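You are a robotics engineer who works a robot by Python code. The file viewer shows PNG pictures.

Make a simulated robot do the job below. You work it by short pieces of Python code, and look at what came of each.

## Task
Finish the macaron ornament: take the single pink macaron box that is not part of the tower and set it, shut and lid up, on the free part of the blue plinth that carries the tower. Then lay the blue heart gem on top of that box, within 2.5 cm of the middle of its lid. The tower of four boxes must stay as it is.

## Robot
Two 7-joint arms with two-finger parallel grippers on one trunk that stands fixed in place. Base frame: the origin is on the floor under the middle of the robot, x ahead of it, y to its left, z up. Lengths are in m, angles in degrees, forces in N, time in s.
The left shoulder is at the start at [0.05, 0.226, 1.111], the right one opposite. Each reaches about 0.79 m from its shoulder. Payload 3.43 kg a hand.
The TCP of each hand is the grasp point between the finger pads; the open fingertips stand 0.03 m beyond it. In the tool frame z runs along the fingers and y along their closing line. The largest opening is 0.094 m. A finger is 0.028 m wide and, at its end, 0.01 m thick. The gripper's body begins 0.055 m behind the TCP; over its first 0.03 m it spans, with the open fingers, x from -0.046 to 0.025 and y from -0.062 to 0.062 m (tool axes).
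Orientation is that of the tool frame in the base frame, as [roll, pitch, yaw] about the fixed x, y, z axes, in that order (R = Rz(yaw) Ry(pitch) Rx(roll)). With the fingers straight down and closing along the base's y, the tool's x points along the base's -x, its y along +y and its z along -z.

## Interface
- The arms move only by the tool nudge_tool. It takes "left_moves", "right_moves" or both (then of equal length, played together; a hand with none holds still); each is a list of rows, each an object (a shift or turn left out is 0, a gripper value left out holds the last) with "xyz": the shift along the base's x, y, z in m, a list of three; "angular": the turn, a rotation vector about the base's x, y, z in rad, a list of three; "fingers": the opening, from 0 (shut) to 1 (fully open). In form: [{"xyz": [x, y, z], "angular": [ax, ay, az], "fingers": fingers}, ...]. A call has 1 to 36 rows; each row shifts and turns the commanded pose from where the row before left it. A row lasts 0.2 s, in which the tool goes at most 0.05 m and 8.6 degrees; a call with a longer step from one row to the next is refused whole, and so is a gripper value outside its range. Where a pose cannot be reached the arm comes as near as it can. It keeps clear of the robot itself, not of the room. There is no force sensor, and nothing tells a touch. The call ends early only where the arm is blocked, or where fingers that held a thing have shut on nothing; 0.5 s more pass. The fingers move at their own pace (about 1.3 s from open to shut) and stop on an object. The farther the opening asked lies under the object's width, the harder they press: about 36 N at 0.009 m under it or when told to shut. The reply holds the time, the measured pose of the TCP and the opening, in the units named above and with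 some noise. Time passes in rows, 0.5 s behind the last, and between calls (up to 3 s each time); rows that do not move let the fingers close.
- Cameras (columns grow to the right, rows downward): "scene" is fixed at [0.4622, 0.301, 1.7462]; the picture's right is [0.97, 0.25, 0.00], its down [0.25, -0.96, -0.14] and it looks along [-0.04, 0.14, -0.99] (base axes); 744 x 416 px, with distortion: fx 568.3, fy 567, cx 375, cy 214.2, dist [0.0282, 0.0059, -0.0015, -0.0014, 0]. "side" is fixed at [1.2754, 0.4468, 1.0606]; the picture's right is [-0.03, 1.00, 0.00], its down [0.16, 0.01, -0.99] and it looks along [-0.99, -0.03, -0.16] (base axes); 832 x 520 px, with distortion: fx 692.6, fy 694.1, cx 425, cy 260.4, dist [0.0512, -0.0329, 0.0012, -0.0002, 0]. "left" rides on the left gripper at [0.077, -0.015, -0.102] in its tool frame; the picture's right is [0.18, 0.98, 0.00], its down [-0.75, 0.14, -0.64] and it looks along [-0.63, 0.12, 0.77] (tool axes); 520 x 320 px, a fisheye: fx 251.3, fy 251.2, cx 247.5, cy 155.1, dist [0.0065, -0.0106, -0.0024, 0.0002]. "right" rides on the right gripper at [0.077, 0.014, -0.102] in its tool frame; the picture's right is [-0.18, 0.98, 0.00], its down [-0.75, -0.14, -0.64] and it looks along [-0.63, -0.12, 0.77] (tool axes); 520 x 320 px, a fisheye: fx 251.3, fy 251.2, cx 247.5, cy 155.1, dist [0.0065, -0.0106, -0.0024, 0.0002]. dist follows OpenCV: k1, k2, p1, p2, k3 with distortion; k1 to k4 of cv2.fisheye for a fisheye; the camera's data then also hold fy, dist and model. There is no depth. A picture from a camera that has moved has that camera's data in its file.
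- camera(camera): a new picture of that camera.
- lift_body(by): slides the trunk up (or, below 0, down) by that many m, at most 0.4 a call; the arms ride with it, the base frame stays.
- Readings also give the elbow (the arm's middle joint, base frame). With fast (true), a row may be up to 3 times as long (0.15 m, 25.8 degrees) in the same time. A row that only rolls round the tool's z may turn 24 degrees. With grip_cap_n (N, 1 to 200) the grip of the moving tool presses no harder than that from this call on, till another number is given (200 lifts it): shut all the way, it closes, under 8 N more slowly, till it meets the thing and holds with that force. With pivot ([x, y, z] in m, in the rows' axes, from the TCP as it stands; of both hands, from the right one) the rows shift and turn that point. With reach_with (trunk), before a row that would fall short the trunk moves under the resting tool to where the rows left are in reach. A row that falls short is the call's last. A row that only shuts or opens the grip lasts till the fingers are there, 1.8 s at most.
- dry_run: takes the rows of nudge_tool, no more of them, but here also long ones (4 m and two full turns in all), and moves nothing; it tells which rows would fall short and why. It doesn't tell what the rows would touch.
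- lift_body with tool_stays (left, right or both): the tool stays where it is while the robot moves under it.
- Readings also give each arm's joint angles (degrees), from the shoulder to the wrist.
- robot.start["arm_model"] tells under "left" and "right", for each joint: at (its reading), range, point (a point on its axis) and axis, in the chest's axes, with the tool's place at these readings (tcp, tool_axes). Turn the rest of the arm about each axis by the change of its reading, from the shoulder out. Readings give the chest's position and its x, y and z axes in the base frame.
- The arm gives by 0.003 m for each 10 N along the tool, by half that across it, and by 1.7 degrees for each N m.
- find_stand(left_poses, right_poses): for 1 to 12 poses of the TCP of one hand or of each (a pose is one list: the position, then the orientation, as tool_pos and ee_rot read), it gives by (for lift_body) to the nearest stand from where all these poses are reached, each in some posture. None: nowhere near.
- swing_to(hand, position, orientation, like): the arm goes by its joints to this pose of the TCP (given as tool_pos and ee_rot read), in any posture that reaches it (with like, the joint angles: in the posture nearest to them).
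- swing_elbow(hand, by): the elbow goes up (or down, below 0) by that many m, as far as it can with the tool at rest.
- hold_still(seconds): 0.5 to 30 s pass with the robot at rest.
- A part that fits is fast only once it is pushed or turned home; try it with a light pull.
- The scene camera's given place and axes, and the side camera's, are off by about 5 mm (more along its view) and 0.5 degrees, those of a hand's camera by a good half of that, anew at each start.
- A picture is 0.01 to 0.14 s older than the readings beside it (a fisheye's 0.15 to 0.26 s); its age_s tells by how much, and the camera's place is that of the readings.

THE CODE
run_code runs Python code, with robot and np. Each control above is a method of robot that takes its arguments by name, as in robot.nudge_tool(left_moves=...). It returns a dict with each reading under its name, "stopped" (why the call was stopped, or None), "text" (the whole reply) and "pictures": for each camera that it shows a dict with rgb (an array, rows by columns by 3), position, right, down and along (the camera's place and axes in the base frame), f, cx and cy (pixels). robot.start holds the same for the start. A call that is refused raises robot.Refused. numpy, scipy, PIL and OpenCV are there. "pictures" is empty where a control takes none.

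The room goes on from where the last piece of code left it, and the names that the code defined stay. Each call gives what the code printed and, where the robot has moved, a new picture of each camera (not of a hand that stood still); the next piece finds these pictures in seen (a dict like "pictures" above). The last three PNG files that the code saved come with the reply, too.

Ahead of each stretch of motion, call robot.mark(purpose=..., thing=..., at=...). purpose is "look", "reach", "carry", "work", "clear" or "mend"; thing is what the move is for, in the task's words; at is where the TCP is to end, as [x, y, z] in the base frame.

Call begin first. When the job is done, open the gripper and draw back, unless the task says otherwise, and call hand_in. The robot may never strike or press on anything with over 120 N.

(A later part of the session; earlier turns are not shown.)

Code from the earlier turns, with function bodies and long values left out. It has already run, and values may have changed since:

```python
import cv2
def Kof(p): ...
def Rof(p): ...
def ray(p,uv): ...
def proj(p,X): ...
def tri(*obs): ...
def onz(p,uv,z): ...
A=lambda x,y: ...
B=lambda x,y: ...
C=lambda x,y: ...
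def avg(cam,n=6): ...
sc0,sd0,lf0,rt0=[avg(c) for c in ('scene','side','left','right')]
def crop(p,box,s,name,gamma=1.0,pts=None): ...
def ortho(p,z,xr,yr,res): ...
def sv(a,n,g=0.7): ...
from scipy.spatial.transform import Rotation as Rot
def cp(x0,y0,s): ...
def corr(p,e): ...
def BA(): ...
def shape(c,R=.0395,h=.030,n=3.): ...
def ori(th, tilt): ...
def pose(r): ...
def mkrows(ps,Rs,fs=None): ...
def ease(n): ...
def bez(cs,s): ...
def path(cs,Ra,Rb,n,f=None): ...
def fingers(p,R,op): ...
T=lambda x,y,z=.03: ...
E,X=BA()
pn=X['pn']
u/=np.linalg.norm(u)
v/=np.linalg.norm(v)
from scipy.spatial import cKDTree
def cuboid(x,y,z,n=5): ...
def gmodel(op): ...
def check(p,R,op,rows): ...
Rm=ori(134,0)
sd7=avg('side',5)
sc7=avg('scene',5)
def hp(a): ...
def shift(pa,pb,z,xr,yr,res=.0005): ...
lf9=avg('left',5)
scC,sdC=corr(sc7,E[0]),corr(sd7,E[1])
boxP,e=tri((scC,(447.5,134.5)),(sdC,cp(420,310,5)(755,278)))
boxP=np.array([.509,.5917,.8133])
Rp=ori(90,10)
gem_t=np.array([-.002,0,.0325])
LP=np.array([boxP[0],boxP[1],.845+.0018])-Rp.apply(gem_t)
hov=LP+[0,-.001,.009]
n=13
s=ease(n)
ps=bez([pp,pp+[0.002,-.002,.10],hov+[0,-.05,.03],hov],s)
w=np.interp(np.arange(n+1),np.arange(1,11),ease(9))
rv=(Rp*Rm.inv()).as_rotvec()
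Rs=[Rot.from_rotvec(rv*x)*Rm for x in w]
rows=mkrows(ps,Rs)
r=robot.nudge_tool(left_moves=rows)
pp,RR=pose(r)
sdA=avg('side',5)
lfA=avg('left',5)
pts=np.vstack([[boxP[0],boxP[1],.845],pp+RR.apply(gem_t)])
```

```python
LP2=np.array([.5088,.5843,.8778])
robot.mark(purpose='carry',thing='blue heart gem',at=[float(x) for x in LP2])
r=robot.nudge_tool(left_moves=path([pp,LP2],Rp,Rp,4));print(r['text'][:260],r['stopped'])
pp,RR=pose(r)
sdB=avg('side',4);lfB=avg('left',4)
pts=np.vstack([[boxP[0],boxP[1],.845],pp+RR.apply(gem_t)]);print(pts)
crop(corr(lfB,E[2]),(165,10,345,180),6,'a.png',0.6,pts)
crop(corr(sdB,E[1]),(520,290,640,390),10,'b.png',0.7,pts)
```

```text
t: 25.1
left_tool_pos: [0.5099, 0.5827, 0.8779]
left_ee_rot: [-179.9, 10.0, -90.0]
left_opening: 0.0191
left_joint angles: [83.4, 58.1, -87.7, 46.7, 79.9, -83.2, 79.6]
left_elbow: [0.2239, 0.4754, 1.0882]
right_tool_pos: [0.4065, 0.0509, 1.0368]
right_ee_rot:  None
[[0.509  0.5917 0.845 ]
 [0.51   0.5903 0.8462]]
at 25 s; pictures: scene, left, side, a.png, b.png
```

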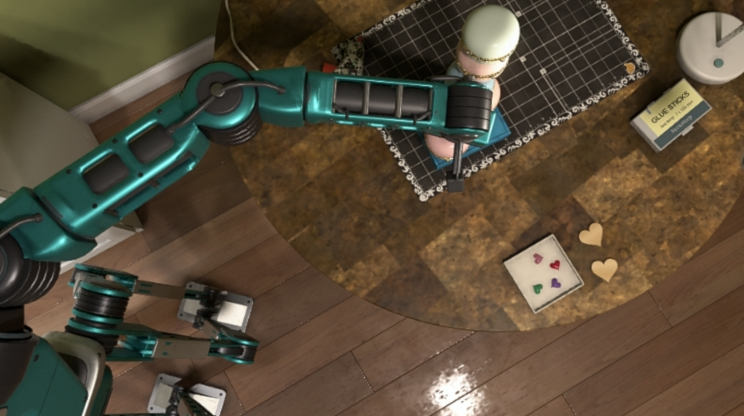

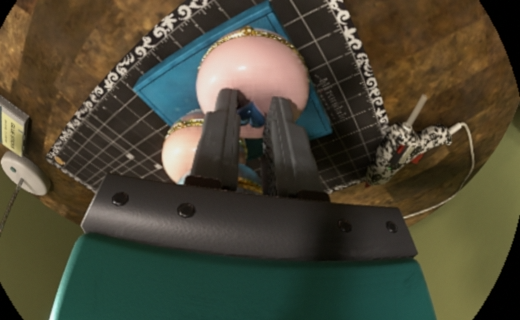

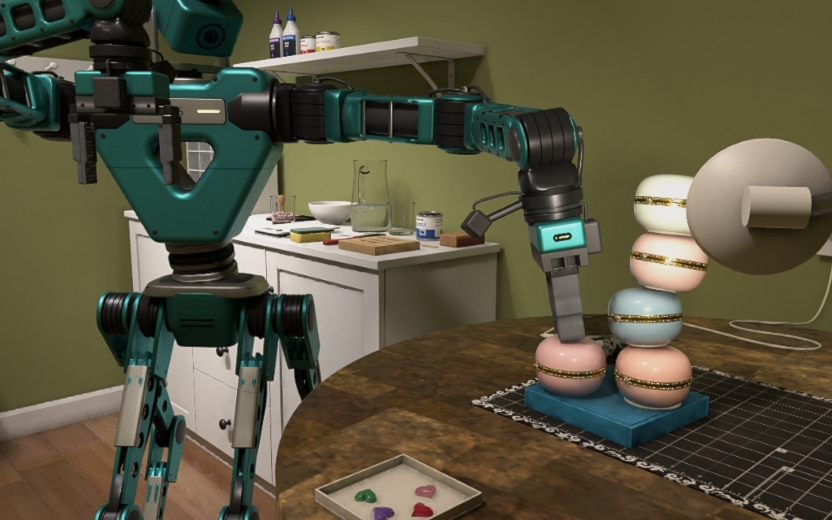

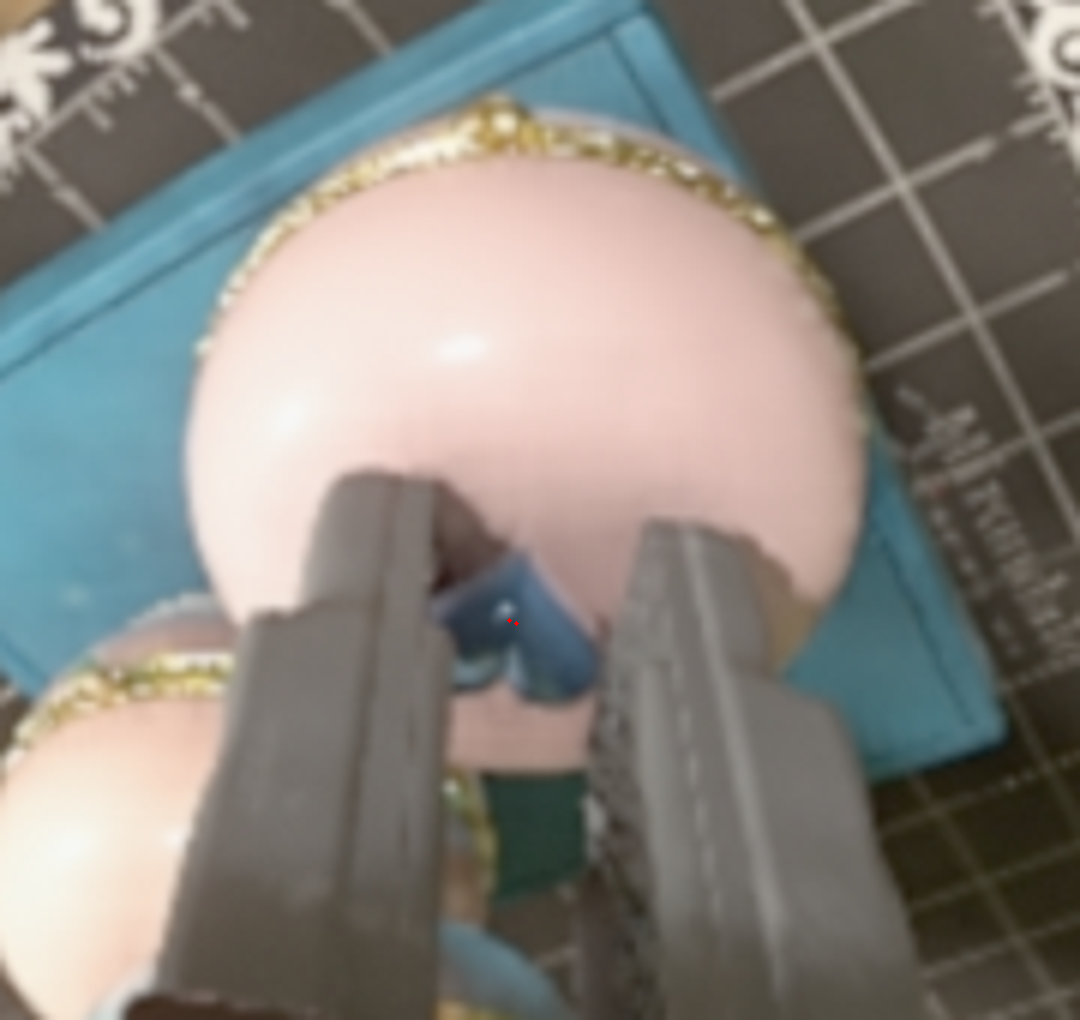

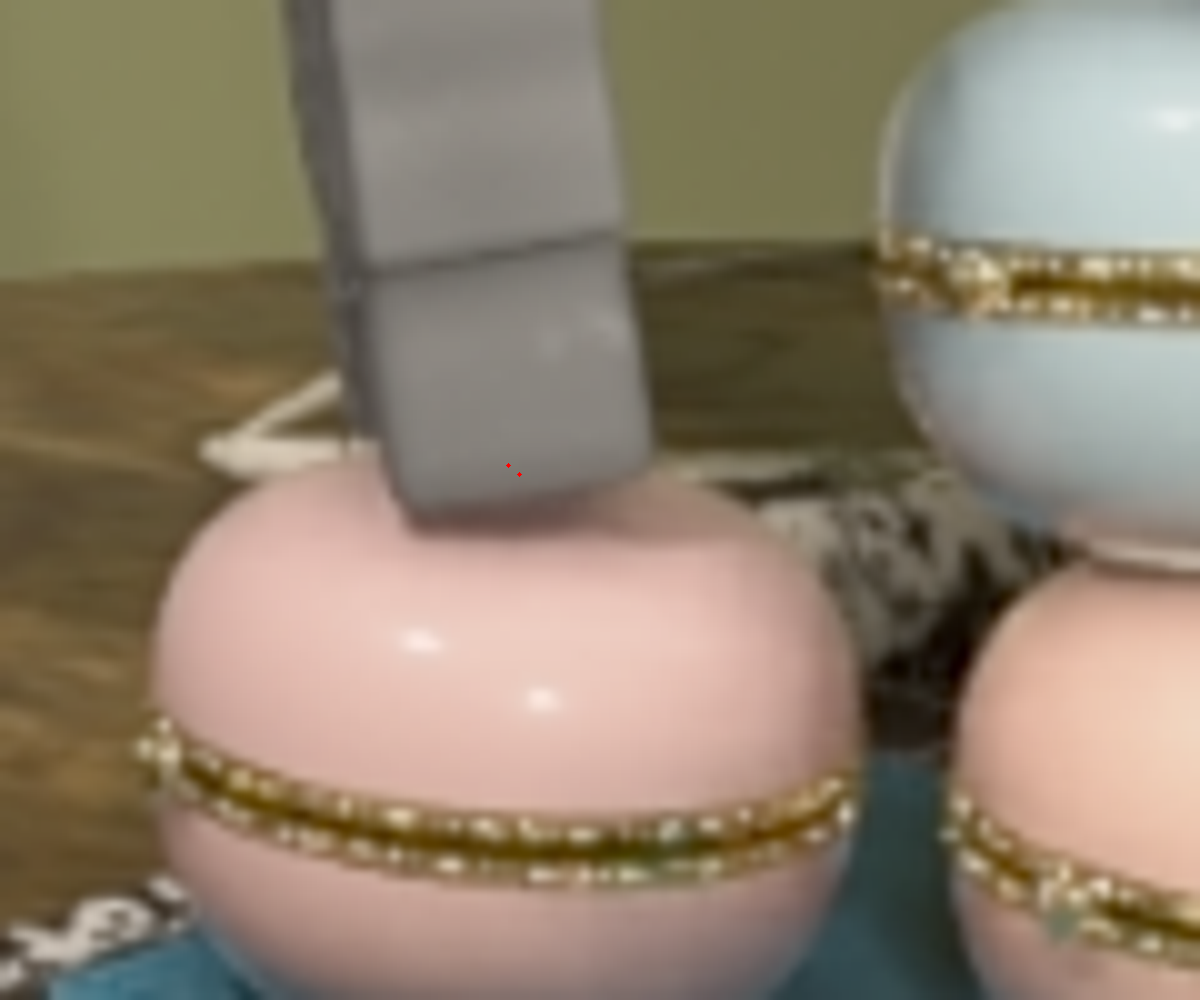

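```python
end=np.array([.47,.46,.97])
robot.mark(purpose='clear',thing='blue heart gem',at=[float(x) for x in end])
rows=[{'fingers':.42}]+path([pp,pp+[0,-.02,.06],end],Rp,Rp,9,f=(.42,1.0))
for w in rows: w['fingers']=min(1.0,w['fingers'])
check(pp,Rp,.019,rows)
r=robot.nudge_tool(left_moves=rows);print(r['text'][:260],r['stopped'])
```

```text
[[0.5099 0.5827 0.8779 0.0395 0.029  0.0038 0.8459 0.    ]
 [0.5098 0.5804 0.8841 0.0417 0.0303 0.0104 0.8522 0.    ]
 [0.5086 0.5729 0.8985 0.047  0.0369 0.0261 0.8665 0.    ]
 [0.5049 0.5582 0.9168 0.0549 0.0524 0.0465 0.8848 0.    ]
 [0.4995 0.5407 0.9319 0.0628 0.0721 0.064  0.9    0.    ]
 [0.4929 0.5214 0.9443 0.0707 0.0933 0.0806 0.9123 0.    ]
 [0.4856 0.5012 0.9545 0.0786 0.1147 0.0979 0.9226 0.    ]
 [0.4778 0.4803 0.9631 0.0864 0.137  0.1152 0.9311 0.    ]
 [0.4723 0.466  0.9681 0.0918 0.1526 0.1274 0.9361 0.    ]
 [0.47   0.46   0.97   0.094  0.1591 0.1324 0.938  0.    ]]
t: 27.9
left_tool_pos: [0.4698, 0.461, 0.9699]
left_ee_rot: [180.0, 10.2, -90.1]
left_opening: 0.0913
left_joint angles: [91.0, 67.3, -83.4, 85.1, 79.9, -100.5, 106.2]
left_elbow: [0.1864, 0.4977, 1.118]
right_tool_pos: [0.4064, 0.0509, 1.0369]
right_ee_rot: [ None
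at 28 s; pictures: scene, left, side
```

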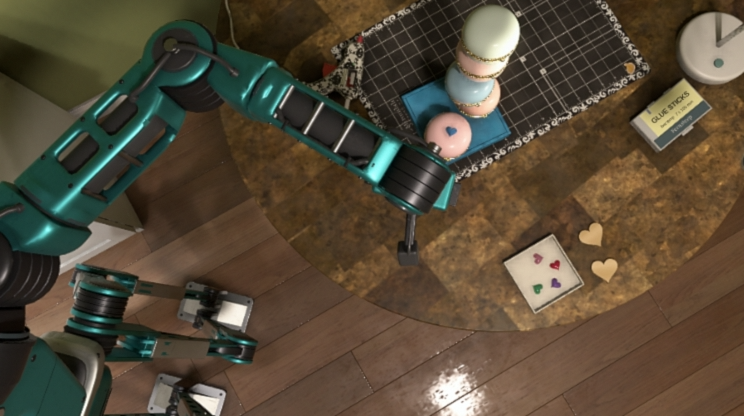

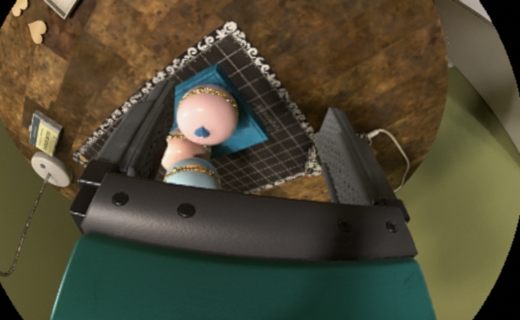

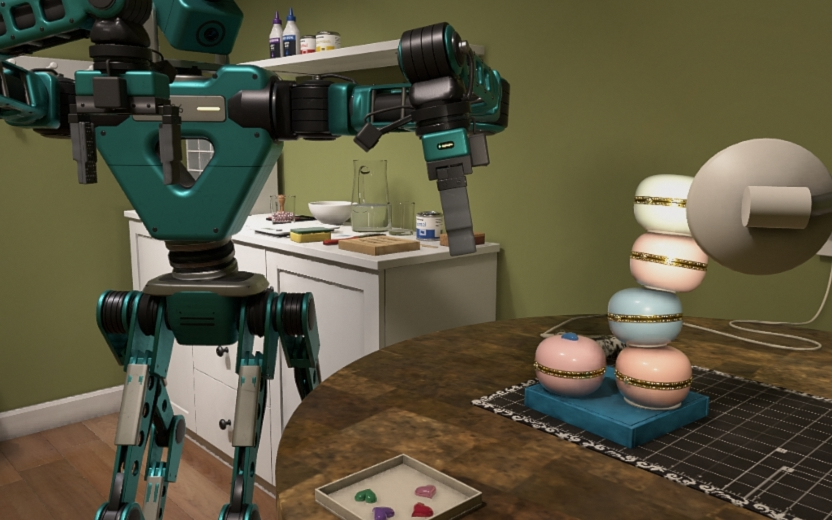

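```python
robot.hold_still(seconds=1.5)
sdF=avg('side',4);scF=avg('scene',4)
def blue(p,b):
    a=p['rgb'][b[1]:b[3],b[0]:b[2]];m=(a[...,2]>a[...,0]+15);y,x=np.nonzero(m);return (x.mean()+b[0],y.mean()+b[1])
g,e=tri((corr(scF,E[0]),blue(scF,(438,120,462,143))),(corr(sdF,E[1]),blue(sdF,(552,324,588,346))))
print('gem',g,e,'offset',np.linalg.norm((g-boxP)[:2]))
print('box on plinth u,v',(boxP-pn)@u,(boxP-pn)@v)
def sh(a,b,box):
    f=lambda p:p['rgb'][box[1]:box[3],box[0]:box[2]].mean(2)
    return np.round(cv2.phaseCorrelate(f(a),f(b))[0],2)
print('tower shift px',sh(sd0,sdF,(612,170,712,420)),sh(sc0,scF,(445,0,525,108)))
sv(cv2.resize(np.hstack([sd0['rgb'][160:455,510:725],sdF['rgb'][160:455,510:725]]),None,fx=3,fy=3,interpolation=cv2.INTER_CUBIC),'a.png',.85)
crop(scF,(390,0,540,180),5,'b.png',.85)
```

```text
gem [0.5114 0.5896 0.8468] [0.0001, 0.0001] offset 0.003206585757424536
box on plinth u,v 0.03434746903469481 0.03688542411760033
tower shift px [-0.    0.04] [-0.05  0.09]
at 29 s; pictures: scene, side, a.png, b.png
```

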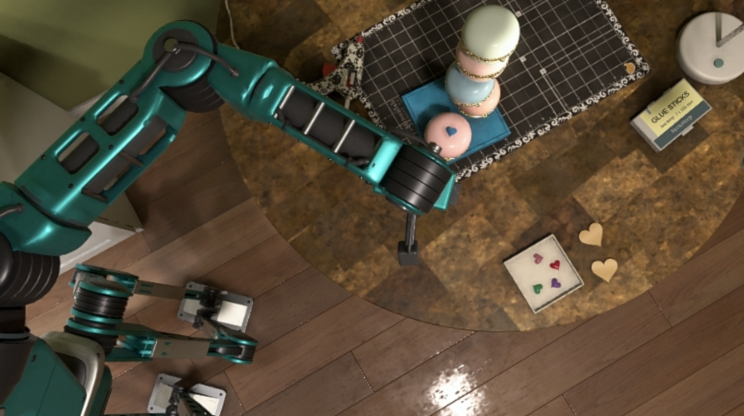

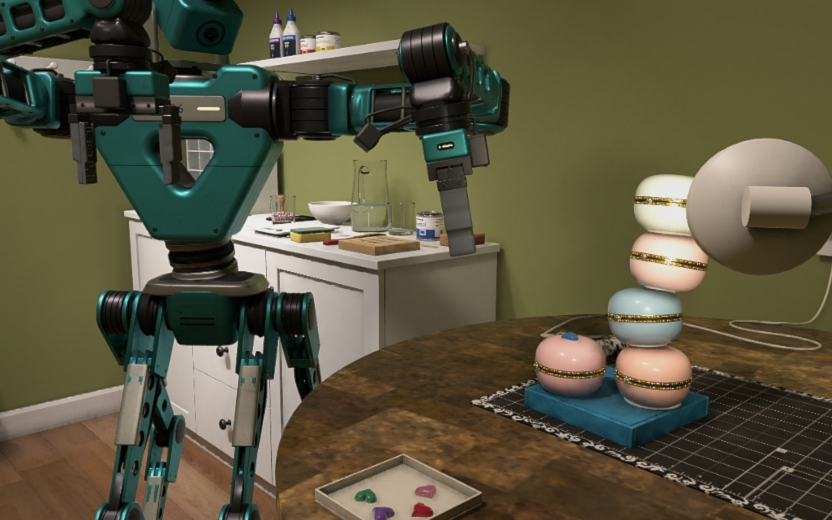

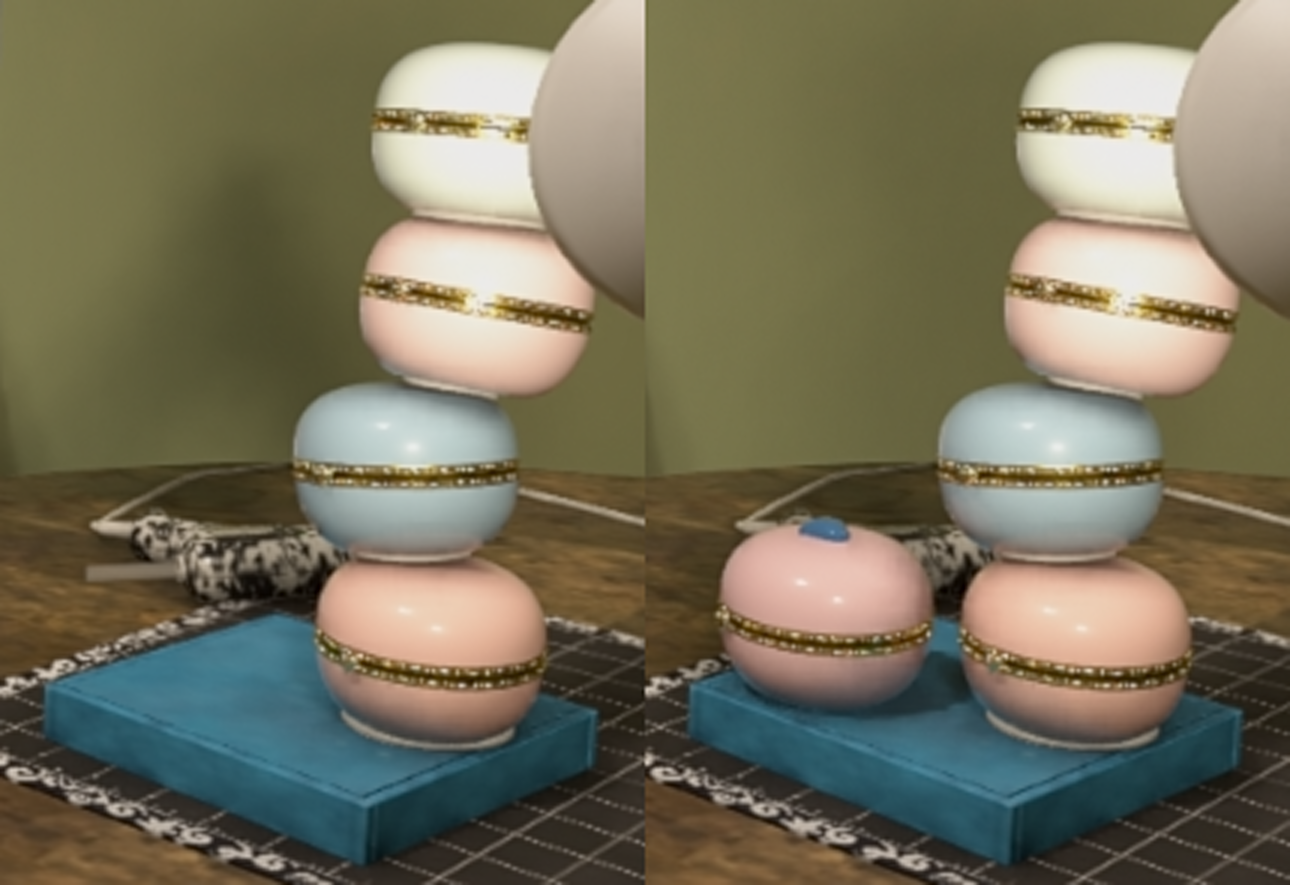

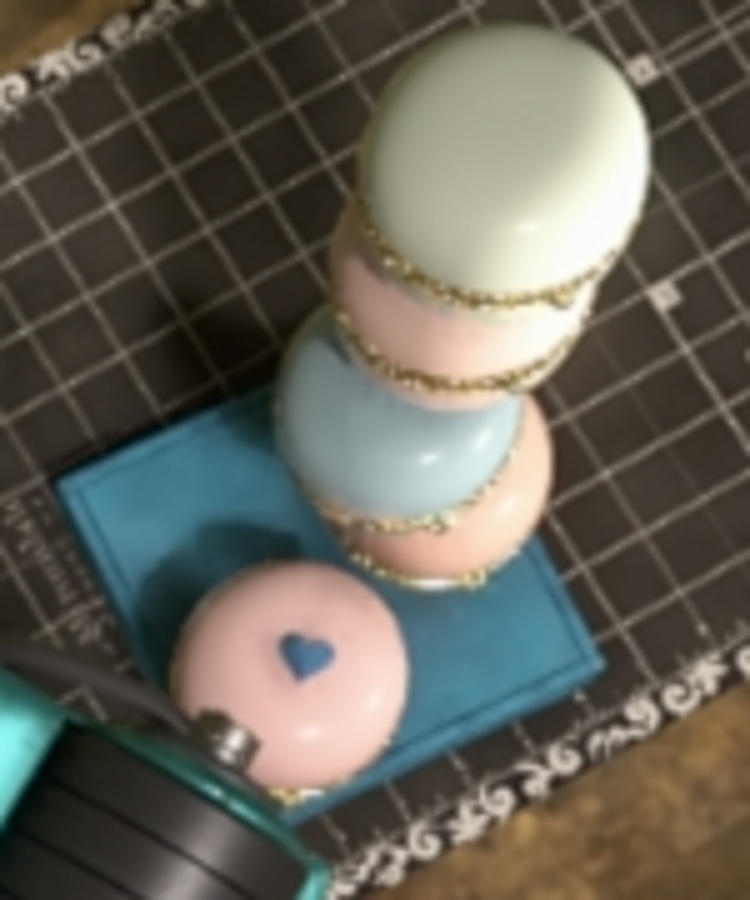

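Request:
hand_in()

```text
Handed in.
```

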